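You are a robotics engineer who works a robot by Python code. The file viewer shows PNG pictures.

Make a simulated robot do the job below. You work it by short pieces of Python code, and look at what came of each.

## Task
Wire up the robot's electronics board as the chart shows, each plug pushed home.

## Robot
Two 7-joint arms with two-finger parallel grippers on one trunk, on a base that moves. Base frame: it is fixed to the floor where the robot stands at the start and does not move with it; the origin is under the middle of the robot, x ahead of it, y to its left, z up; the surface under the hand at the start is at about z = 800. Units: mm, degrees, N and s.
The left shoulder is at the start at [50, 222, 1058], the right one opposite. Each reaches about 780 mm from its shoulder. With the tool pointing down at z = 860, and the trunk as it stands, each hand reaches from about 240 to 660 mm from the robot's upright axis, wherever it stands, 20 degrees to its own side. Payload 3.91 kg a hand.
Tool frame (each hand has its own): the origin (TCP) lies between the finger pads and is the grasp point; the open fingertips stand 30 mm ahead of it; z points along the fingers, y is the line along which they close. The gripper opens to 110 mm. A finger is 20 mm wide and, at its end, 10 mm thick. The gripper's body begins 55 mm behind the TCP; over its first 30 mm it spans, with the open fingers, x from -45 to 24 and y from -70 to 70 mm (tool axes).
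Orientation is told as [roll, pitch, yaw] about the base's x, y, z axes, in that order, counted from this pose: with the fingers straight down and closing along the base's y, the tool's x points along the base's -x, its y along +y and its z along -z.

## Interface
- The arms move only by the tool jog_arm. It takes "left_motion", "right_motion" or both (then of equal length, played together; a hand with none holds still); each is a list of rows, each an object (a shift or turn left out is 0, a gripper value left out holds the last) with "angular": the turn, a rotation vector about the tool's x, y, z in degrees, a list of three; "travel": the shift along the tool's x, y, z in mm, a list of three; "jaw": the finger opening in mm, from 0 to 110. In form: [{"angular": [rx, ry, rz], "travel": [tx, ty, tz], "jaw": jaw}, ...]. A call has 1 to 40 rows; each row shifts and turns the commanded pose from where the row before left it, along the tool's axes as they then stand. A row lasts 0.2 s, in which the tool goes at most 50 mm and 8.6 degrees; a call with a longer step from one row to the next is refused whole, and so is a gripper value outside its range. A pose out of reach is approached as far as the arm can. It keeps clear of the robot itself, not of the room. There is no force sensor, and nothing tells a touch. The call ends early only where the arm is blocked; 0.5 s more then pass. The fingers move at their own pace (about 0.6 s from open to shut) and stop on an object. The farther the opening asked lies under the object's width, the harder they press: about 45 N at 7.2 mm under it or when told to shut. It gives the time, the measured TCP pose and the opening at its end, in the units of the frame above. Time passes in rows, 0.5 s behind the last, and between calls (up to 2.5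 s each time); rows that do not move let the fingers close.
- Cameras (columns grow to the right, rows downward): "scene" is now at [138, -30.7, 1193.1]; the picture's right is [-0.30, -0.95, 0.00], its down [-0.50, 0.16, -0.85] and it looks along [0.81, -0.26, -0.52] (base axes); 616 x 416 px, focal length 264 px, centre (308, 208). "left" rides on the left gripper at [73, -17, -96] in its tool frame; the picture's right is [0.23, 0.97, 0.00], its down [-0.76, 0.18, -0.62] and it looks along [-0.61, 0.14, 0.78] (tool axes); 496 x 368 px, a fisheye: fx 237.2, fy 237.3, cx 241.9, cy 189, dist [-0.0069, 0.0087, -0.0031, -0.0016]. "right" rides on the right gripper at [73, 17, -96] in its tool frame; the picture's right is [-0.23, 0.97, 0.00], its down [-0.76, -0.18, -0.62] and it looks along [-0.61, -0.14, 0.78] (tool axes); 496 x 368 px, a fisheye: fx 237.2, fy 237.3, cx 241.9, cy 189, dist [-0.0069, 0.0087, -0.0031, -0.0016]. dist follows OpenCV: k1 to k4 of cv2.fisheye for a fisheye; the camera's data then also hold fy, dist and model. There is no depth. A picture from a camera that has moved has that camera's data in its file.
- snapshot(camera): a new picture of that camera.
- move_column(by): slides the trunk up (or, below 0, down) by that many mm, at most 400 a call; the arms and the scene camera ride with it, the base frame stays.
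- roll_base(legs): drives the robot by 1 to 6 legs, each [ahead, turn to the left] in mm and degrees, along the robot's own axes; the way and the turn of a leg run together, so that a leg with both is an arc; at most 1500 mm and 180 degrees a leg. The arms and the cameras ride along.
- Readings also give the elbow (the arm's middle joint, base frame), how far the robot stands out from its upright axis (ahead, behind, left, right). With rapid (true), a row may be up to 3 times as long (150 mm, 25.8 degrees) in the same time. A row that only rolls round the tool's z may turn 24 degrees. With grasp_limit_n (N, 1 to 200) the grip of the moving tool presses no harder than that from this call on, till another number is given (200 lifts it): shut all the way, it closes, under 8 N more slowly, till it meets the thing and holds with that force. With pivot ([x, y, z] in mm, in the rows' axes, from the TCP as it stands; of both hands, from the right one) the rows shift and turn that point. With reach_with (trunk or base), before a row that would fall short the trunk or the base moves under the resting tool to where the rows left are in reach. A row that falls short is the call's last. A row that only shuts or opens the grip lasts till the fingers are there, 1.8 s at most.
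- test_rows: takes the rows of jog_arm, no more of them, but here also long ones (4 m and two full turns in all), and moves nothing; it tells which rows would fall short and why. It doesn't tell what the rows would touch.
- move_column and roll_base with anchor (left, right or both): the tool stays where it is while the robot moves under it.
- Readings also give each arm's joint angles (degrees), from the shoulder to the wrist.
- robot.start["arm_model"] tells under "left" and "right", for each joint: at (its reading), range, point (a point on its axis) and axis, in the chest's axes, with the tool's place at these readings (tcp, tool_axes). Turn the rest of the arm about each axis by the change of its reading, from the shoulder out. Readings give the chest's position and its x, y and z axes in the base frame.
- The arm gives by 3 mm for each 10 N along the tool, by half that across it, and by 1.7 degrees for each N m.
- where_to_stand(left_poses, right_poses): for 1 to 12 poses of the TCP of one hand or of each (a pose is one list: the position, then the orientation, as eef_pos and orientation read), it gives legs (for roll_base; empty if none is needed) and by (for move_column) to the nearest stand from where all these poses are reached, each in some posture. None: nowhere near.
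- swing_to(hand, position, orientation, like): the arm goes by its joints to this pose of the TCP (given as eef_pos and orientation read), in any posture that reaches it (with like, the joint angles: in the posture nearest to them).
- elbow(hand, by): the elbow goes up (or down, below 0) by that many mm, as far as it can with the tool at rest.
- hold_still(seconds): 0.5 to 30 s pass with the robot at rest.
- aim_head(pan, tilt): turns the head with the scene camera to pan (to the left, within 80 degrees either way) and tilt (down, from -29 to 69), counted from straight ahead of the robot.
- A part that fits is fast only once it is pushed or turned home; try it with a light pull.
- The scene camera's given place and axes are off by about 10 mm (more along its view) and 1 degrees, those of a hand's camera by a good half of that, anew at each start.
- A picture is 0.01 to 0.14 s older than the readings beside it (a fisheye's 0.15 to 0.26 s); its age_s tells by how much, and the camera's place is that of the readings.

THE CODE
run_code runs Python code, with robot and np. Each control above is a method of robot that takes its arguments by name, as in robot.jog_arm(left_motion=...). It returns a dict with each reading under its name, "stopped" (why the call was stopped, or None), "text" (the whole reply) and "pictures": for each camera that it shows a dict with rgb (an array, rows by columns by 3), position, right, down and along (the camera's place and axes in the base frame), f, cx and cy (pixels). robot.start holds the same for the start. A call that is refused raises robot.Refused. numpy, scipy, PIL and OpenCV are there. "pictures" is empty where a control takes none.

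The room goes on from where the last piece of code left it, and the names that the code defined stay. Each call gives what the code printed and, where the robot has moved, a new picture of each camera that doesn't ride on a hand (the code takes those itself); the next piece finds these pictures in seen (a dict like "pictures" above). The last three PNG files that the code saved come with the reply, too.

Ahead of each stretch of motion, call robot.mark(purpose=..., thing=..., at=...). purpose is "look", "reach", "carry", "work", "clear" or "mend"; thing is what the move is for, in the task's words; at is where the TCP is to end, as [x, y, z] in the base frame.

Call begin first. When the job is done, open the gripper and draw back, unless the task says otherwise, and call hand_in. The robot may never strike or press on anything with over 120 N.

Request:
begin()

```text
The code runs in /workdir/runs/start0.
time: 0.0
left_eef_pos: [462.8, 52.9, 1098.5]
left_orientation: [0.1, 0.0, 0.0]
left_finger_gap: 110.2
left_joint angles: [112.7, 14.1, -79.3, 70.3, -73.5, 112.0, -118.5]
left_elbow: [320.2, 275.7, 1177.3]
right_eef_pos: [353.1, -303.4, 1135.4]
right_orientation: [0.0, 0.0, 0.1]
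right_finger_gap: 109.9
right_joint angles: [-9.2, 133.6, 33.7, 98.5, -43.8, 99.2, -150.6]
right_elbow: [101.1, -429.5, 1265.7]
trunk travel left (down, up): [-300.0, 182.0]
robot x, y, heading: [-3.1, 0.1, 0.2]
stands out: [509.0, 293.0, 344.0, 504.0]
chest position: [-0.1, -0.3, 1058.4]
chest axes: [[1.0, 0.0, 0.0], [0.0, 1.0, 0.0], [0.0, 0.0, 1.0]]
head pan, tilt: [-17.4, 31.4]
at 0 s; pictures: scene
```

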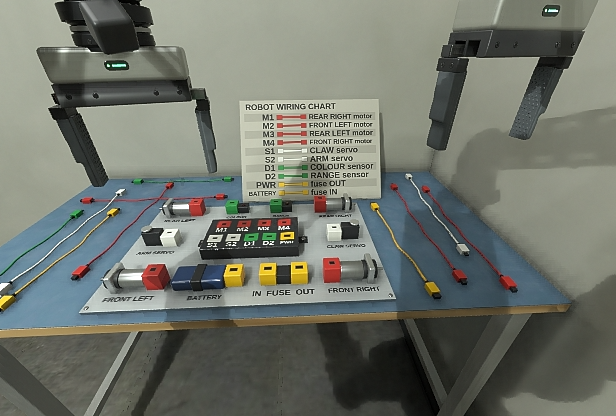

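```python
from PIL import Image
import cv2, json
print(robot.start.keys())
for k,v in robot.start.items():
    if k not in('pictures','text'): print(k,v)
def save(p,name,scale=1,box=None):
    im=Image.fromarray(np.asarray(p['rgb']).astype(np.uint8))
    if box: im=im.crop(box)
    if scale!=1: im=im.resize((int(im.width*scale),int(im.height*scale)),Image.LANCZOS)
    im.save(name)
P={}
for c in ['scene','left','right']:
    r=robot.snapshot(camera=c)
    P[c]=r['pictures'][c]
    print(c,{k:v for k,v in P[c].items() if k!='rgb'})
    save(P[c],c+'.png',2.5)
```

```text
dict_keys(['stopped', 'text', 'time', 'left_eef_pos', 'left_orientation', 'left_finger_gap', 'left_joint angles', 'left_elbow', 'right_eef_pos', 'right_orientation', 'right_finger_gap', 'right_joint angles', 'right_elbow', 'trunk travel left (down, up)', 'robot x, y, heading', 'stands out', 'chest position', 'chest axes', 'head pan, tilt', 'pictures', 'arm_model'])
stopped None
time 0.0
left_eef_pos [462.8, 52.9, 1098.5]
left_orientation [0.1, 0.0, 0.0]
left_finger_gap 110.2
left_joint angles [112.7, 14.1, -79.3, 70.3, -73.5, 112.0, -118.5]
left_elbow [320.2, 275.7, 1177.3]
right_eef_pos [353.1, -303.4, 1135.4]
right_orientation [0.0, 0.0, 0.1]
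right_finger_gap 109.9
right_joint angles [-9.2, 133.6, 33.7, 98.5, -43.8, 99.2, -150.6]
right_elbow [101.1, -429.5, 1265.7]
trunk travel left (down, up) [-300.0, 182.0]
robot x, y, heading [-3.1, 0.1, 0.2]
stands out [509.0, 293.0, 344.0, 504.0]
chest position [-0.1, -0.3, 1058.4]
chest axes [[1.0, 0.0, 0.0], [0.0, 1.0, 0.0], [0.0, 0.0, 1.0]]
head pan, tilt [-17.4, 31.4]
arm_model {'left': {'at': [112.72, 14.14, -79.28, 70.26, -73.53, 112.0, -118.51], 'range': [[-66.0, 170.0], [-23.0, 147.0], [-147.0, 147.0], [2.0, 144.0], [-164.0, 164.0], [-115.0, 115.0], [-172.0, 172.0]], 'point': [[50.0, 157.8, 0.0], [50.0, 222.2, 0.0], [129.9, 244.1, 33.4], [319.2, 275.9, 116.7], [375.8, 211.9, 156.6], [462.6, 52.4, 230.1], [462.6, 52.4, 175.1]], 'axis': [[0.0, -1.0, 0.0], [-0.3862, 0.0, 0.9224], [-0.8945, -0.2443, -0.3745], [0.4214, -0.1803, -0.8888], [-0.4429, 0.8143, -0.3752], [0.8783, 0.478, 0.0005], [-0.0007, 0.0003, 1.0]], 'slides': [False, False, False, False, False, False, False], 'tcp': [462.7, 52.4, 40.1], 'tool_axes': [[-1.0, -0.0008, -0.0007], [-0.0008, 1.0, -0.0003], [0.0007, -0.0003, -1.0]]}, 'right': {'at': [-9.22, 133.59, 33.71, 98.46, -43.84, 99.23, -150.56], 'range': [[-66.0, 170.0], [-23.0, 147.0], [-147.0, 147.0], [2.0, 144.0], [-164.0, 164.0], [-115.0, 115.0], [-172.0, 172.0]], 'point': [[50.0, -157.8, 0.0], [50.0, -222.2, 0.0], [59.9, -286.9, 60.8], [100.6, -430.2, 207.8], [184.6, -398.6, 236.8], [352.9, -303.7, 268.3], [352.9, -303.6, 213.3]], 'axis': [[0.0, -1.0, 0.0], [-0.9871, 0.0, 0.1602], [0.1105, -0.7243, 0.6805], [-0.4513, 0.5735, 0.6837], [0.8596, 0.4851, 0.1605], [-0.4915, 0.8709, 0.0], [0.0001, 0.0, -1.0]], 'slides': [False, False, False, False, False, False, False], 'tcp': [353.0, -303.6, 78.3], 'tool_axes': [[-1.0, 0.0001, -0.0001], [0.0001, 1.0, 0.0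], [0.0001, 0.0, -1.0]]}}
scene {'position': array([ 138. ,  -30.7, 1193.1]), 'right': array([-0.2996, -0.9541,  0.    ]), 'down': array([-0.4976,  0.1563, -0.8532]), 'along': array([ 0.814 , -0.2556, -0.5215]), 'f': 264.3, 'cx': 308.0, 'cy': 208.0, 'age_s': 0.05}
left {'position': array([ 390.3,   35.6, 1193.4]), 'right': array([-2.269e-01,  9.739e-01,  3.000e-04]), 'down': array([0.7611, 0.1771, 0.6239]), 'along': array([ 0.6076,  0.1419, -0.7815]), 'f': 237.2, 'cx': 241.9, 'cy': 189.0, 'fy': 237.3, 'dist': array([-0.0069,  0.0087, -0.0031, -0.0016]), 'model': 'fisheye', 'age_s': 0.18}
right {'position': array([ 279.7, -288. , 1231.7]), 'right': array([2.278e-01, 9.737e-01, 6.000e-04]), 'down': array([ 0.7614, -0.1786,  0.6232]), 'along': array([ 0.6069, -0.1415, -0.7821]), 'f': 237.2, 'cx': 241.9, 'cy': 189.0, 'fy': 237.3, 'dist': array([-0.0069,  0.0087, -0.0031, -0.0016]), 'model': 'fisheye', 'age_s': 0.234}
at 0 s; pictures: scene.png, left.png, right.png
```

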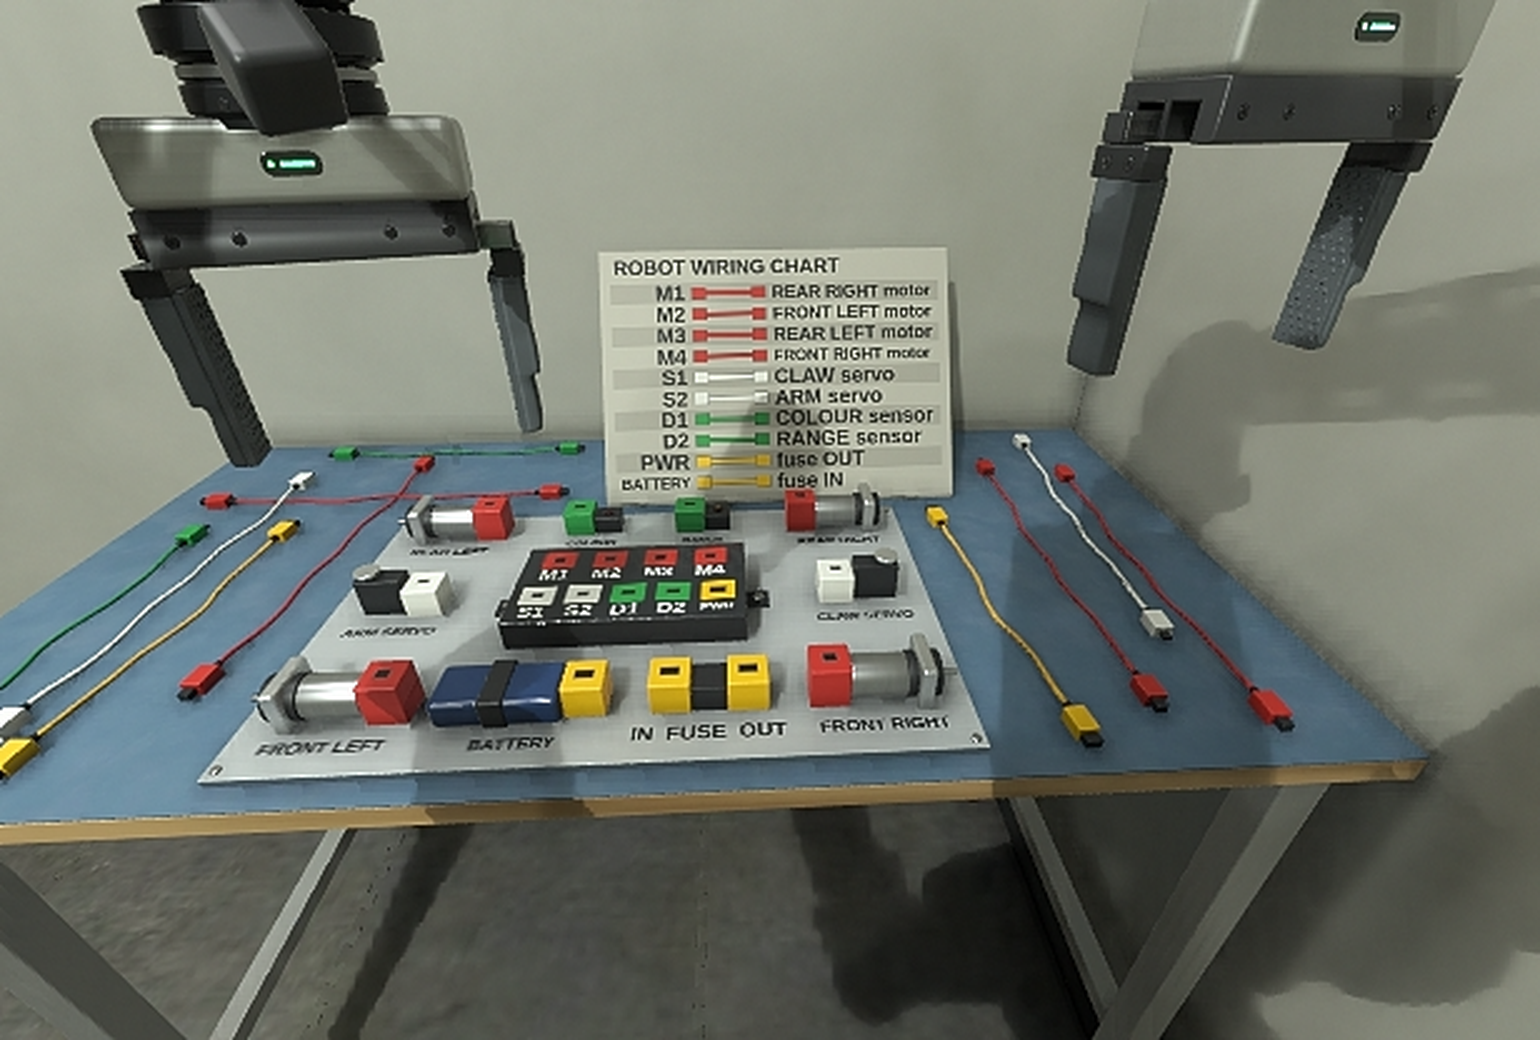

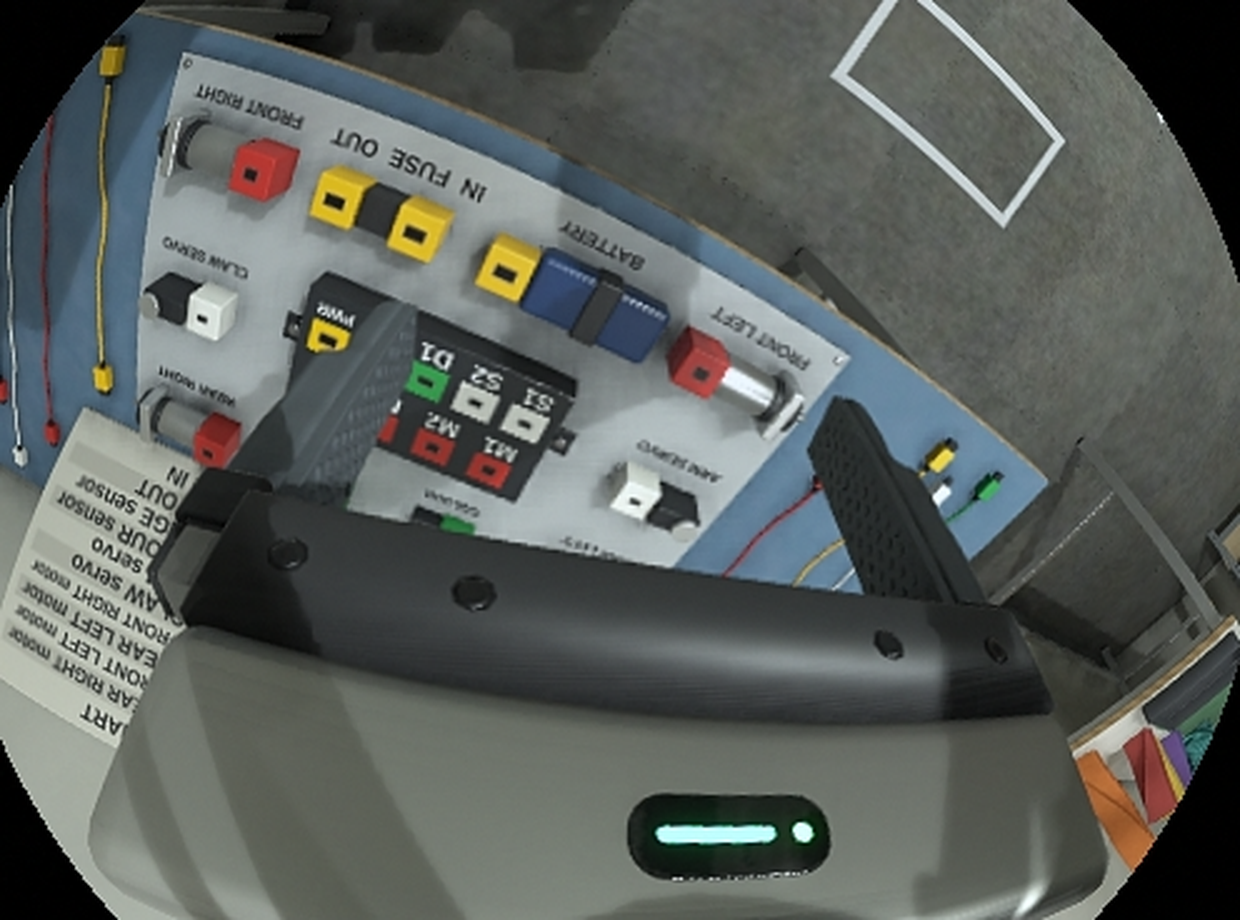

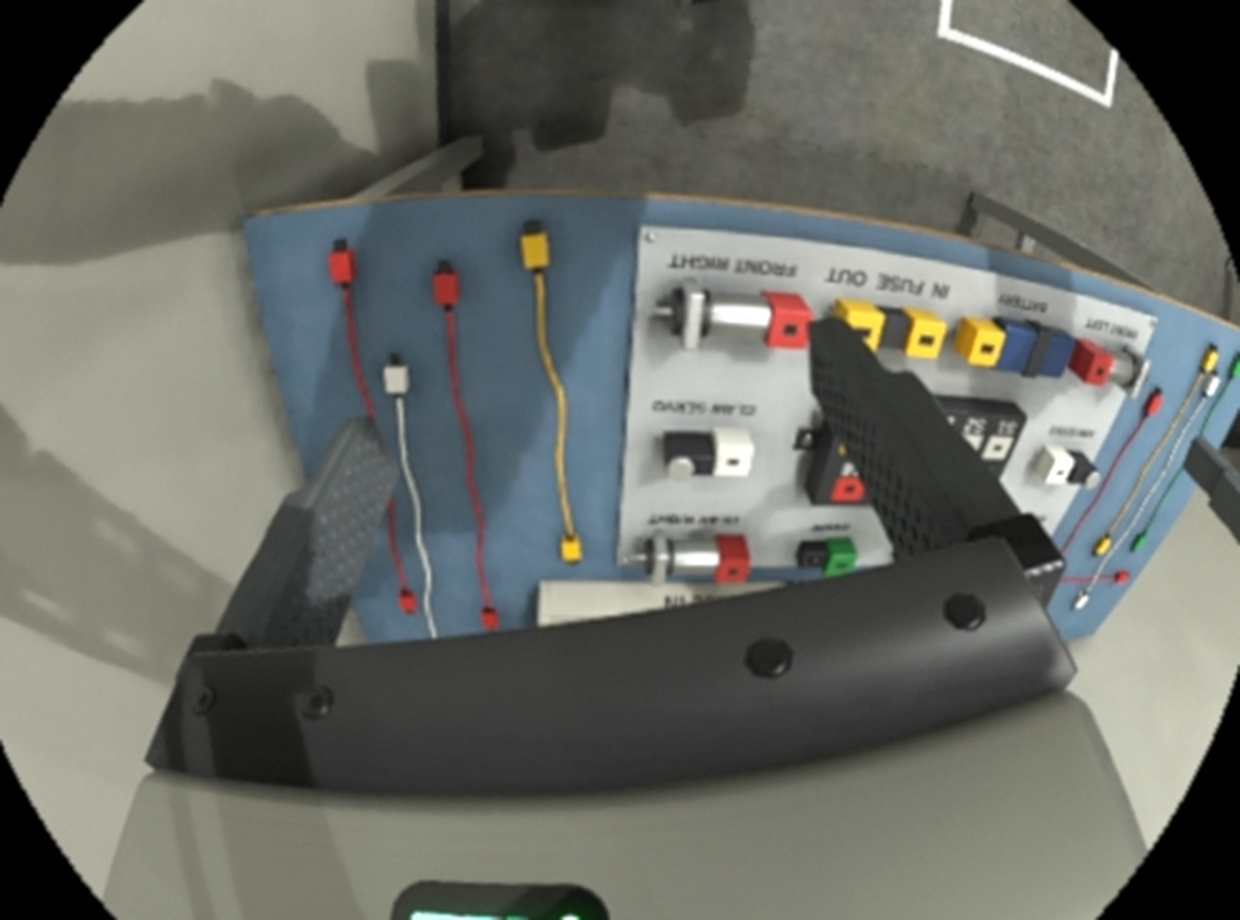

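```python
save(P['scene'],'a.png',6,(150,90,400,260))
save(P['scene'],'b.png',6,(350,160,590,330))
save(P['scene'],'c.png',6,(0,160,250,330))
```

```text
at 0 s; pictures: a.png, b.png, c.png
```

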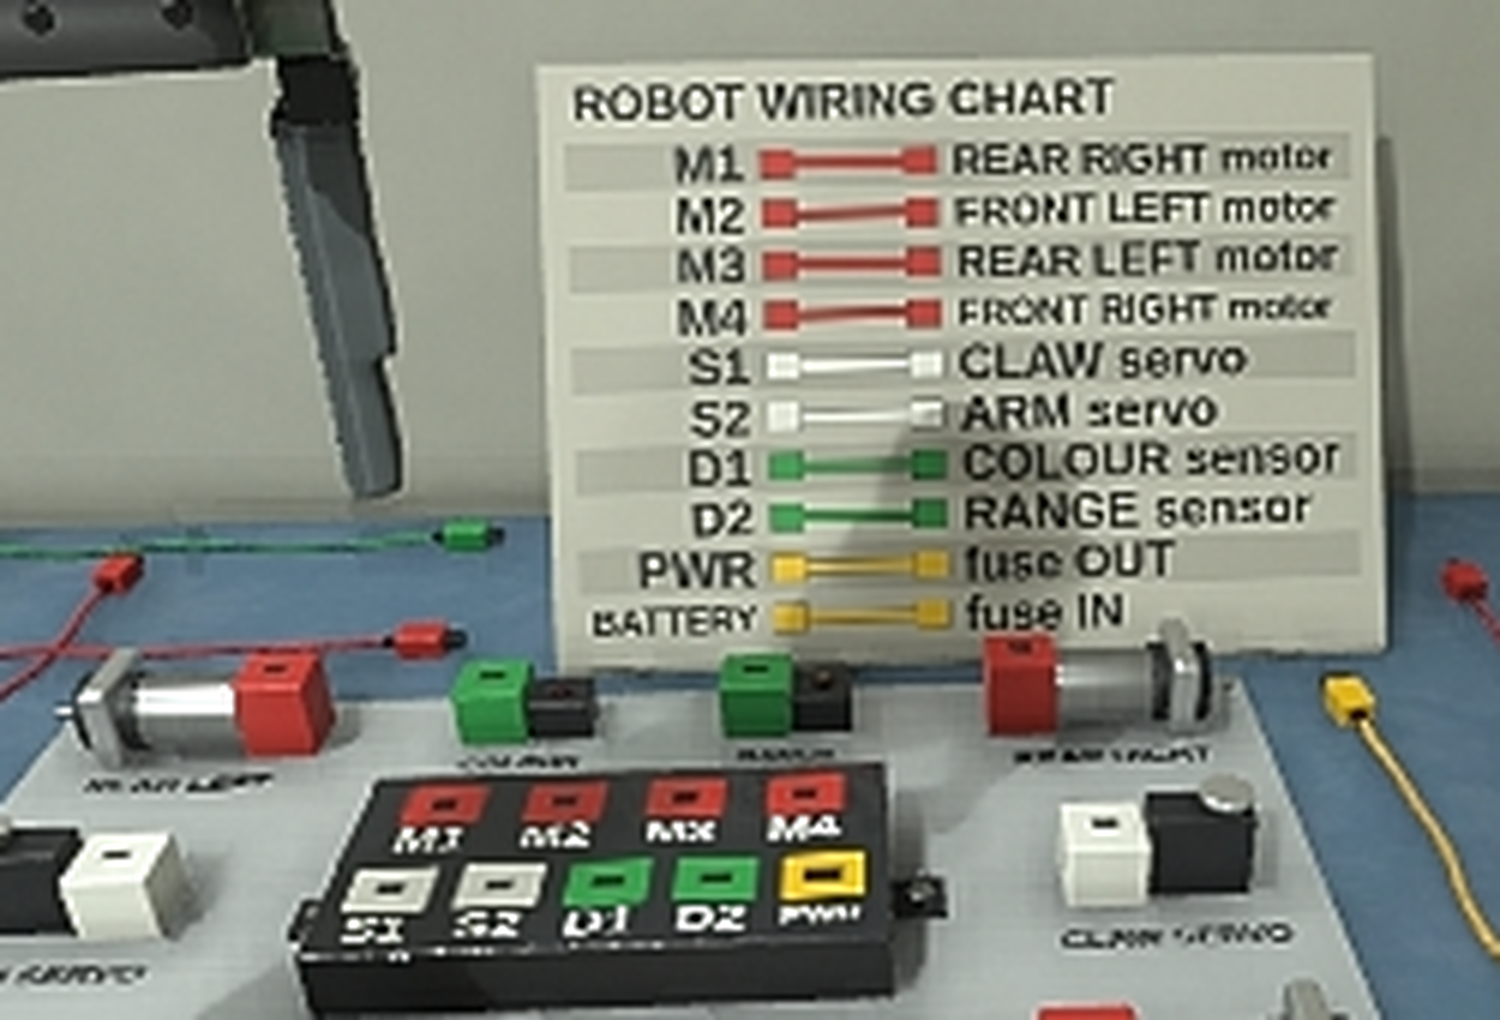

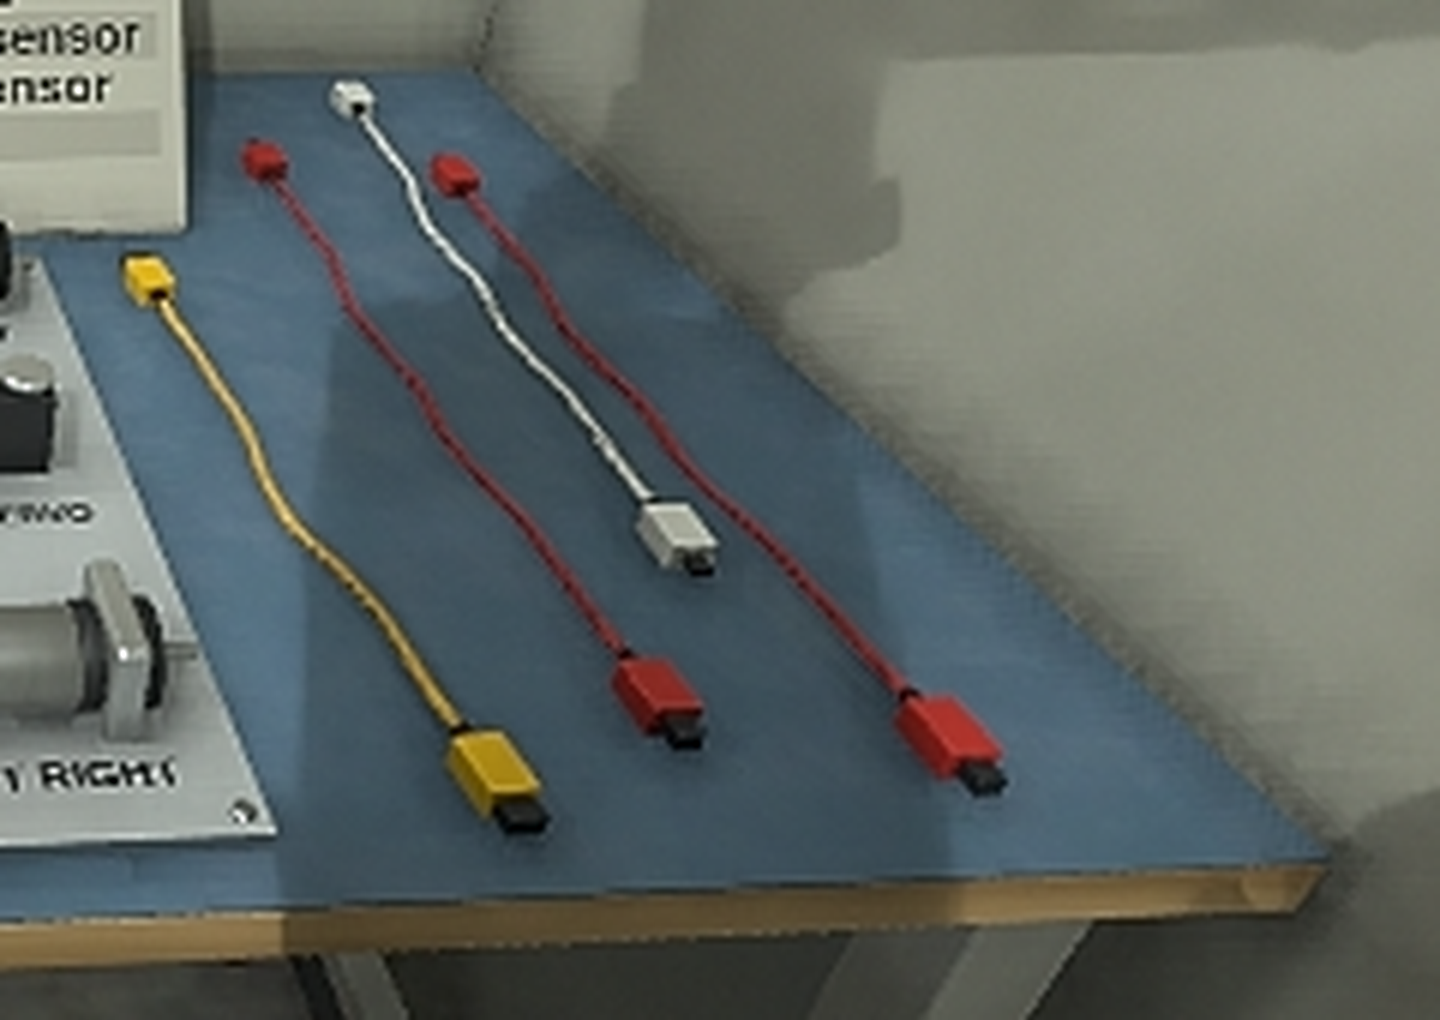

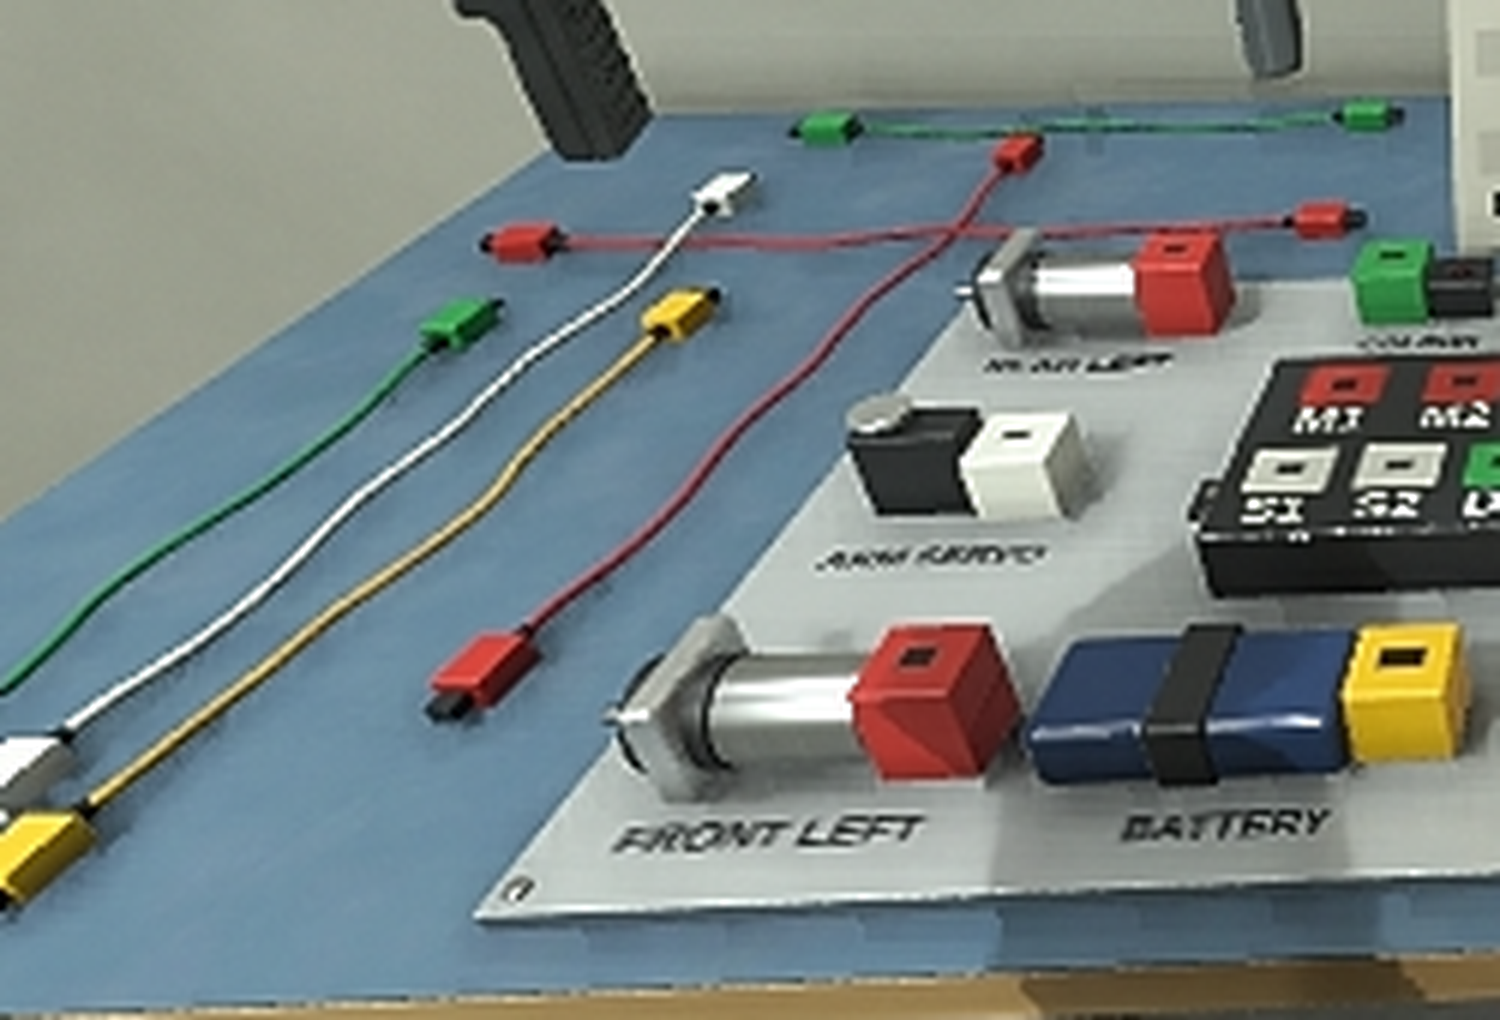

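```python
from scipy.spatial.transform import Rotation as Rot
from scipy.optimize import least_squares
from PIL import ImageDraw
def camR(p): 
    M=np.array([p['right'],p['down'],p['along']],float).T
    u,s,vt=np.linalg.svd(M); return u@vt
def ray_c(p,uv):
    uv=np.atleast_2d(np.asarray(uv,float))
    if p.get('model')=='fisheye':
        x=(uv[:,0]-p['cx'])/p['f']; y=(uv[:,1]-p['cy'])/p['fy']
        rd=np.hypot(x,y); k=p['dist']; th=rd.copy()
        for i in range(10):
            th=rd/(1+k[0]*th**2+k[1]*th**4+k[2]*th**6+k[3]*th**8)
        s=np.sin(th)/np.maximum(rd,1e-9)
        d=np.c_[x*s,y*s,np.cos(th)]
    else:
        d=np.c_[(uv[:,0]-p['cx'])/p['f'],(uv[:,1]-p['cy'])/p['f'],np.ones(len(uv))]
        d/=np.linalg.norm(d,axis=1)[:,None]
    return d
def proj_c(p,X):
    X=np.atleast_2d(X)
    if p.get('model')=='fisheye':
        r=np.hypot(X[:,0],X[:,1]); th=np.arctan2(r,X[:,2]); k=p['dist']
        rd=th*(1+k[0]*th**2+k[1]*th**4+k[2]*th**6+k[3]*th**8)
        s=rd/np.maximum(r,1e-9)
        return np.c_[p['cx']+p['f']*X[:,0]*s,p['cy']+p['fy']*X[:,1]*s]
    return np.c_[p['cx']+p['f']*X[:,0]/X[:,2],p['cy']+p['f']*X[:,1]/X[:,2]]
def proj(p,X): return proj_c(p,(np.atleast_2d(X)-p['position'])@camR(p))
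def ray(p,uv): return ray_c(p,uv)@camR(p).T
def onz(p,uv,z):
    d=ray(p,uv); return p['position']+d*((z-p['position'][2])/d[:,2])[:,None]
def tri(obs):
    A=np.zeros((3,3));b=np.zeros(3)
    for p,uv in obs:
        d=ray(p,uv)[0]; M=np.eye(3)-np.outer(d,d); A+=M; b+=M@p['position']
    return np.linalg.solve(A,b)
def ortho(p,z,xr,yr,res):
    # top view: up = +x, left = +y
    xs=np.arange(xr[1],xr[0],-res); ys=np.arange(yr[1],yr[0],-res)
    X,Y=np.meshgrid(xs,ys,indexing='ij')
    uv=proj(p,np.c_[X.ravel(),Y.ravel(),np.full(X.size,z)]).astype(np.float32)
    return cv2.remap(np.asarray(p['rgb']),uv[:,0].reshape(X.shape),uv[:,1].reshape(X.shape),cv2.INTER_CUBIC)
save(P['left'],'a.png',5,(30,0,340,240))
save(P['right'],'b.png',5,(230,70,496,260))
save(P['scene'],'c.png',5,(70,180,410,330))
```

```text
at 0 s; pictures: a.png, b.png, c.png
```

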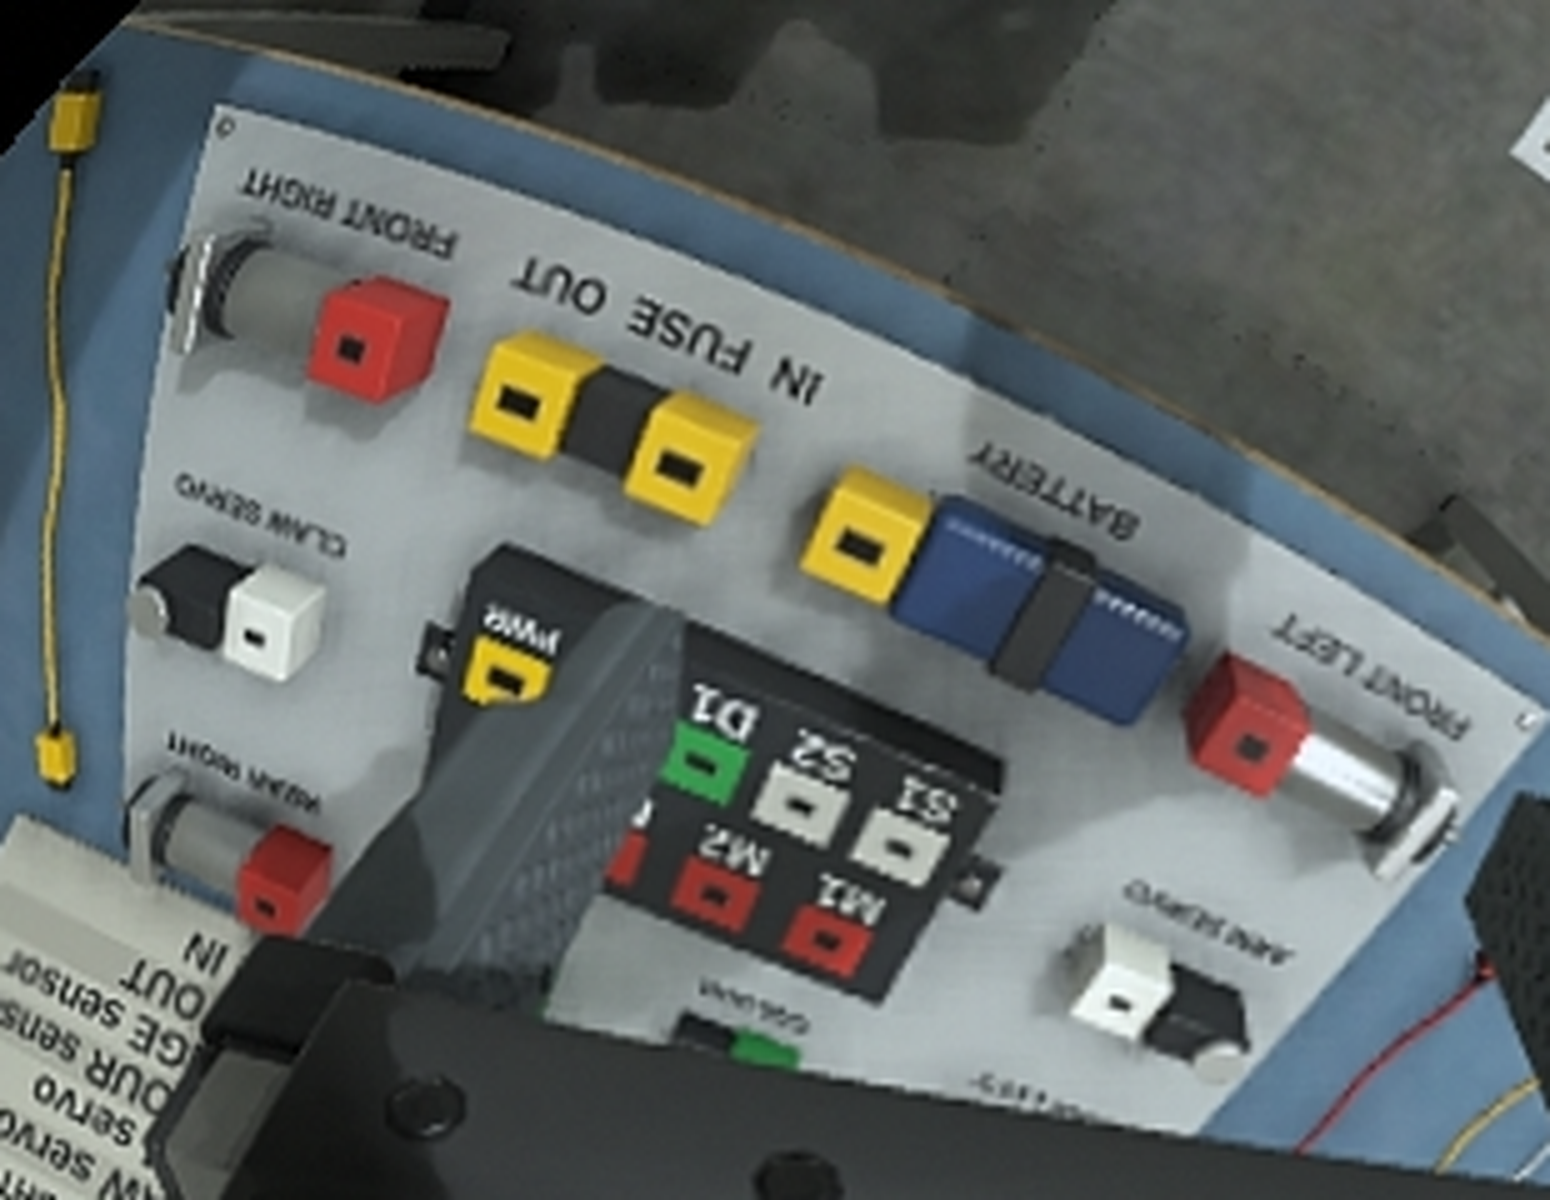

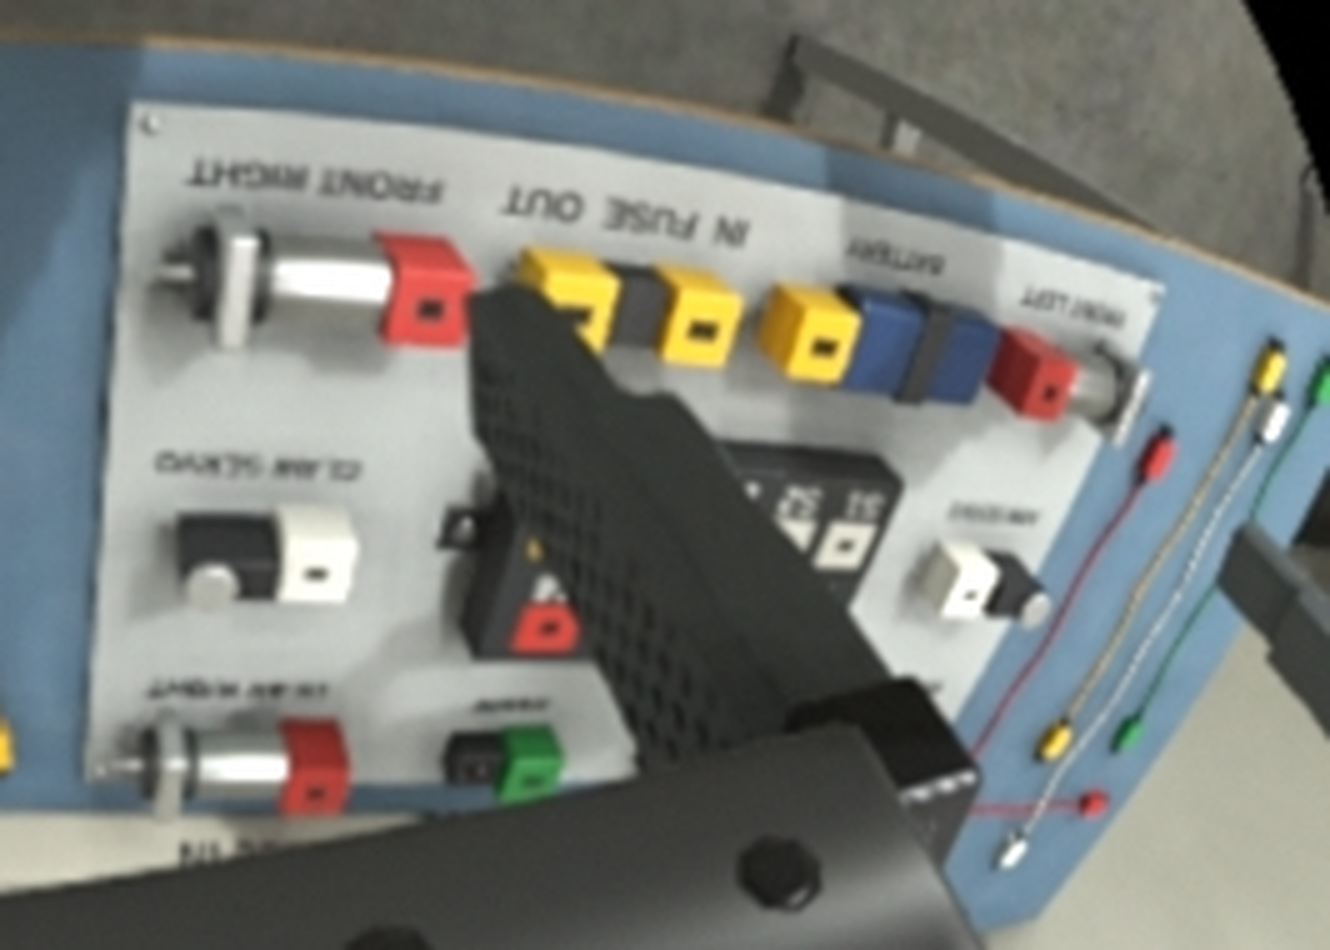

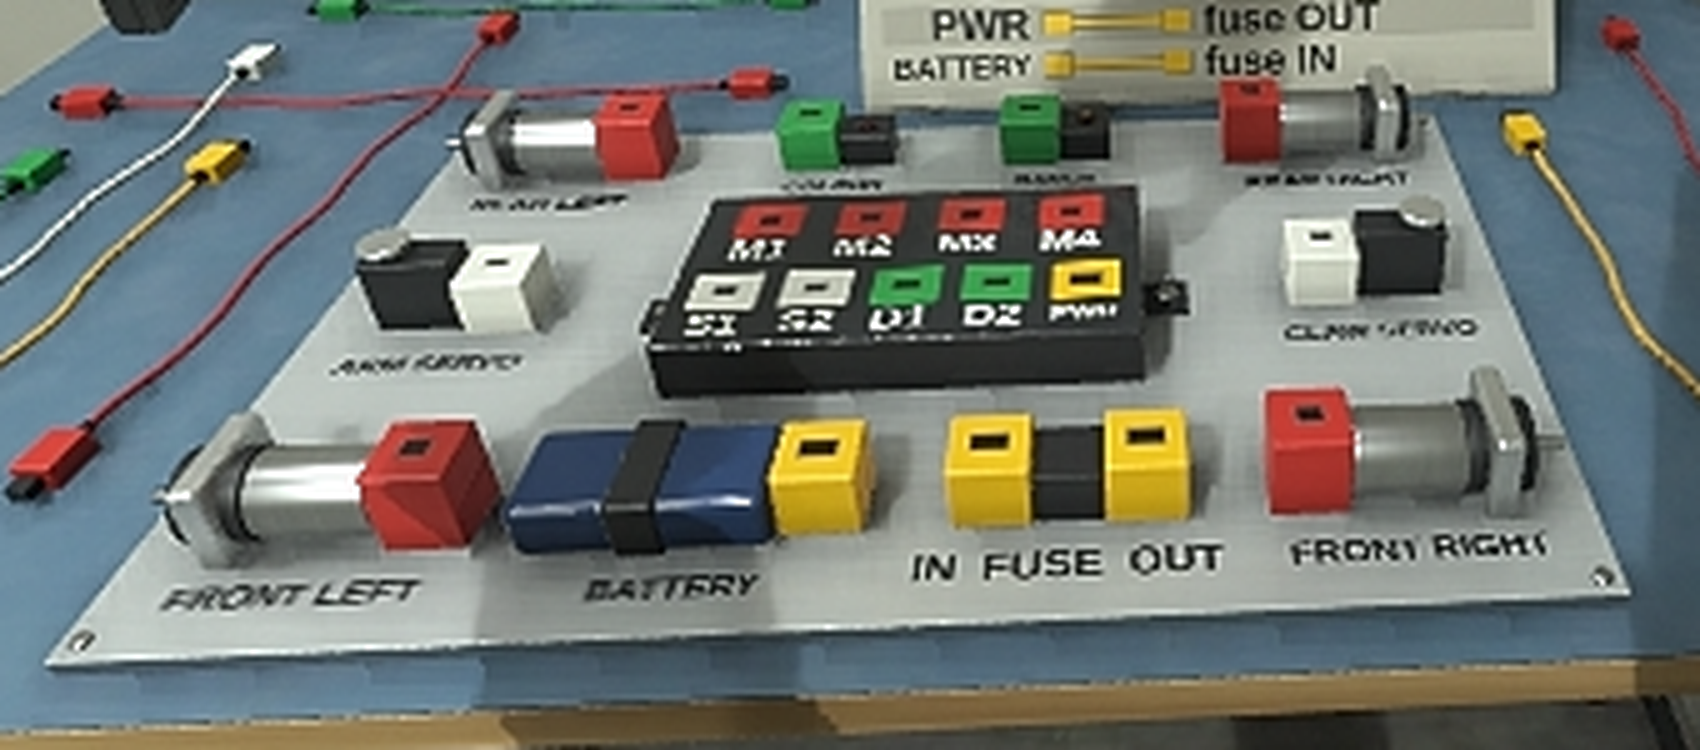

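```python
def cv_(d,o,s): return {k:np.array(v)/s+np.array(o) for k,v in d.items()}
oL=cv_(dict(FR=(351,349),OUT=(519,402),IN=(680,468),BAT=(860,546),FL=(1251,747),CLAW=(255,637),PWR=(505,682),D1=(700,765),S2=(802,806),S1=(901,848),M2=(714,894),M1=(827,942),ARM=(1121,1002),RR=(265,906),cFR=(217,104),cFL=(1547,712),sFR=(226,128),sFL=(1525,721)),(30,0),5)
oR=cv_(dict(FR=(430,309),IN=(704,331),BAT=(824,346),FL=(1050,391),CLAW=(316,573),S1=(845,545),M4=(549,628),ARM=(971,595),RR=(316,792),RANGE=(533,779),cFR=(131,101),cFL=(1165,283),sFR=(149,123),cRR=(86,781)),(230,70),5)
oS=cv_(dict(FR=(1309,413),OUT=(1146,436),IN=(989,442),BAT=(819,448),FL=(414,446),CLAW=(1321,236),PWR=(1085,279),D2=(997,282),D1=(908,285),S2=(817,288),S1=(727,291),M4=(1071,212),M3=(972,214),M2=(871,217),M1=(770,220),ARM=(497,262),RR=(1251,90),RANGE=(1030,104),COL=(809,108),RL=(629,107),cFR=(1630,592),cFL=(46,661),sFR=(1603,577),sFL=(80,641),cRR=(1434,115)),(70,180),5)
for k in oS:
    obs=[(P[c],o[k]) for c,o in (('scene',oS),('left',oL),('right',oR)) if k in o]
    if len(obs)>1:
        X=tri(obs); print(k,X.round(1),[ (proj(p,X)[0]-uv).round(1).tolist() for p,uv in obs])
im=ortho(P['scene'],805,(200,1000),(-750,550),1.0)
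Image.fromarray(im).save('a.png')
```

```text
FR [ 486.1 -188.8  831.2] [[0.2, 2.6], [-3.0, 3.1], [1.6, -1.0]]
OUT [ 495.6 -121.8  832.7] [[-1.8, 1.5], [-2.7, 0.6]]
IN [518.2 -66.9 823.7] [[-0.8, 1.8], [-3.1, 2.6], [0.9, -1.2]]
BAT [534.7  -3.3 824.1] [[-1.2, 1.7], [-3.2, 2.2], [0.8, -1.0]]
FL [573.2 142.  833.4] [[-1.5, 1.1], [-2.8, 1.5], [0.6, -0.8]]
CLAW [ 608.6 -245.7  820.9] [[0.6, 1.6], [-1.9, 3.2], [1.2, -1.5]]
PWR [ 601.  -124.4  830.7] [[-1.1, 1.0], [-1.7, 0.5]]
D1 [623.5 -48.1 828.6] [[-1.4, 0.9], [-1.9, 0.4]]
S2 [632.9  -8.7 829.2] [[-1.6, 0.9], [-2.1, 0.3]]
S1 [653.1  29.8 821.3] [[-1.2, 0.9], [-2.5, 2.0], [0.3, -1.3]]
M4 [ 673.5 -136.7  819.4] [[-0.0, -0.0], [-0.0, -0.0]]
M2 [679.3 -38.2 831. ] [[-1.1, 0.7], [-1.5, 0.3]]
M1 [694.3   8.4 829.2] [[-1.2, 0.6], [-1.5, 0.2]]
ARM [708.6 131.9 822. ] [[-1.2, 0.5], [-2.1, 1.8], [0.2, -1.3]]
RR [ 743.7 -259.1  827.9] [[0.8, 0.9], [-1.0, 2.9], [0.8, -1.8]]
RANGE [ 785.6 -139.2  818.9] [[0.1, 0.2], [0.1, 0.2]]
cFR [ 398.4 -283.7  791.7] [[0.9, 3.9], [-3.4, 2.8], [2.3, -0.1]]
cFL [543.4 264.5 795.9] [[-2.0, 0.7], [-2.2, 0.5], [0.5, -0.4]]
sFR [ 408.5 -278.9  790.6] [[0.8, 3.7], [-3.3, 2.8], [2.2, -0.3]]
sFL [545.4 254.  801.4] [[-2.7, 0.2], [-1.8, -0.5]]
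cRR [ 763.6 -385.3  780.8] [[0.1, 0.2], [0.1, 0.2]]
at 0 s; pictures: a.png
```

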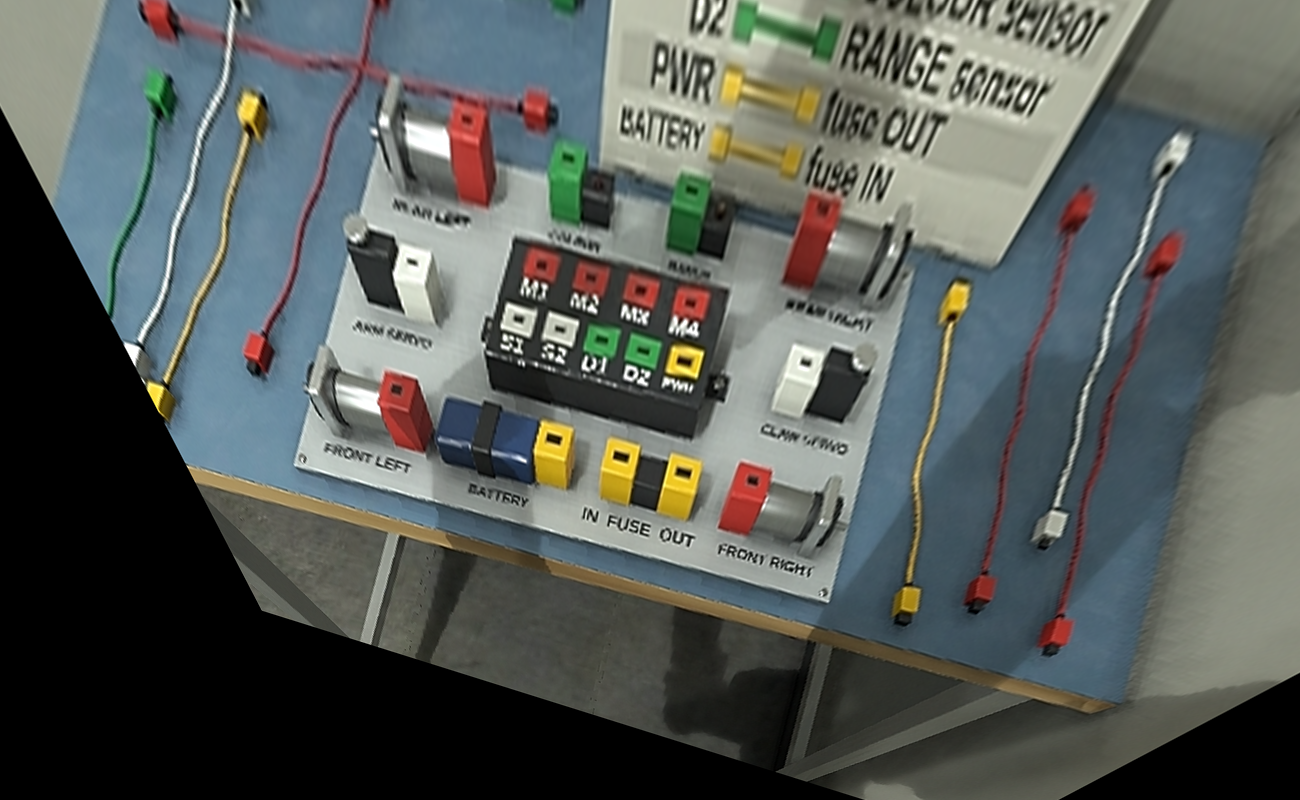

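```python
robot.mark(purpose='look',thing='cables left of the board',at=[462.8,52.9,1098.5])
r=robot.aim_head(pan=22,tilt=42)
print(r['text'])
P['s2']=r['pictures']['scene'] if 'scene' in r['pictures'] else robot.snapshot(camera='scene')['pictures']['scene']
save(P['s2'],'a.png',2.5)
```

```text
time: 1.5
left_eef_pos: [462.8, 52.9, 1098.5]
left_orientation: [0.1, 0.0, 0.0]
left_finger_gap: 110.2
left_joint angles: [112.7, 14.1, -79.3, 70.3, -73.5, 112.0, -118.5]
left_elbow: [320.2, 275.7, 1177.3]
right_eef_pos: [353.1, -303.4, 1135.4]
right_orientation: [0.0, 0.0, 0.1]
right_finger_gap: 109.9
right_joint angles: [-9.2, 133.6, 33.7, 98.5, -43.8, 99.2, -150.6]
right_elbow: [101.1, -429.5, 1265.7]
trunk travel left (down, up): [-300.0, 182.0]
robot x, y, heading: [-3.1, 0.1, 0.2]
stands out: [509.0, 293.0, 344.0, 504.0]
chest position: [-0.1, -0.3, 1058.4]
chest axes: [[1.0, 0.0, 0.0], [0.0, 1.0, 0.0], [0.0, 0.0, 1.0]]
head pan, tilt: [21.9, 42.0]
at 1 s; pictures: scene, a.png
```

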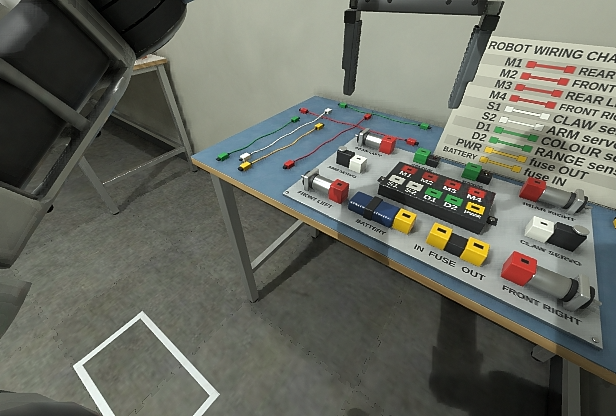

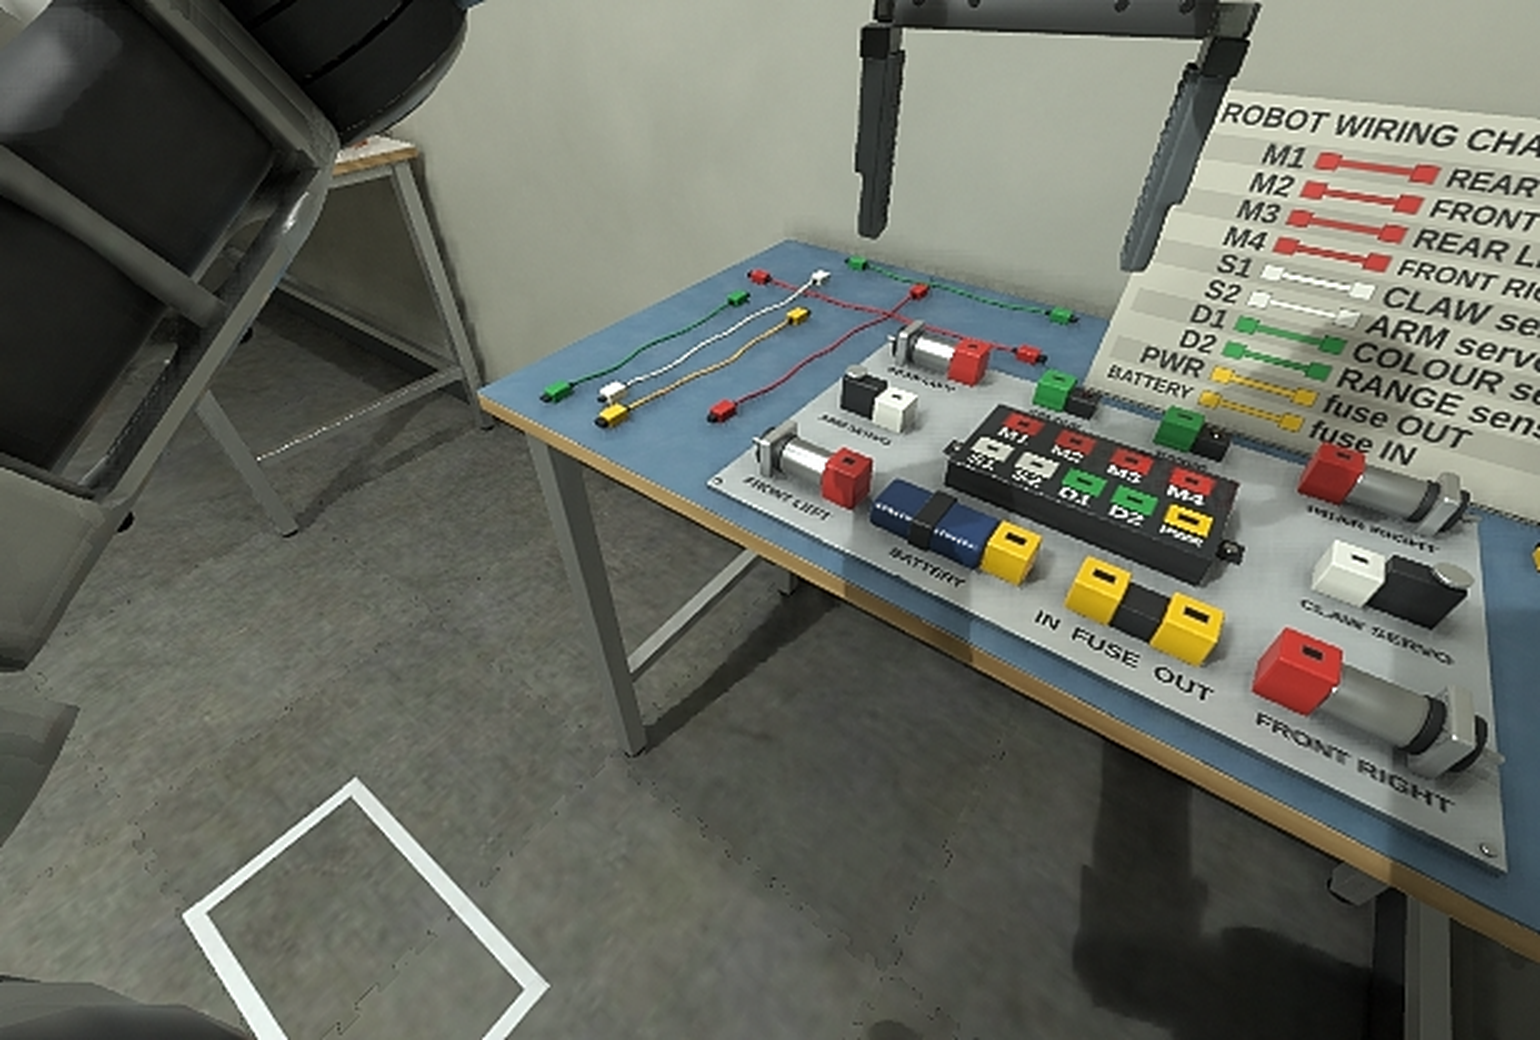

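```python
robot.mark(purpose='look',thing='room for the base at the table',at=[462.8,52.9,1098.5])
r=robot.aim_head(pan=-25,tilt=62)
P['s3']=r['pictures']['scene']
print({k:v for k,v in P['s3'].items() if k!='rgb'})
save(P['s3'],'a.png',2.5)
```

```text
Traceback (most recent call last):
  File "code6", line 4, in <module>
    P['s3']=r['pictures']['scene']
            ~~~~~~~~~~~~~^^^^^^^^^
KeyError: 'scene'
at 3 s; pictures: scene
```

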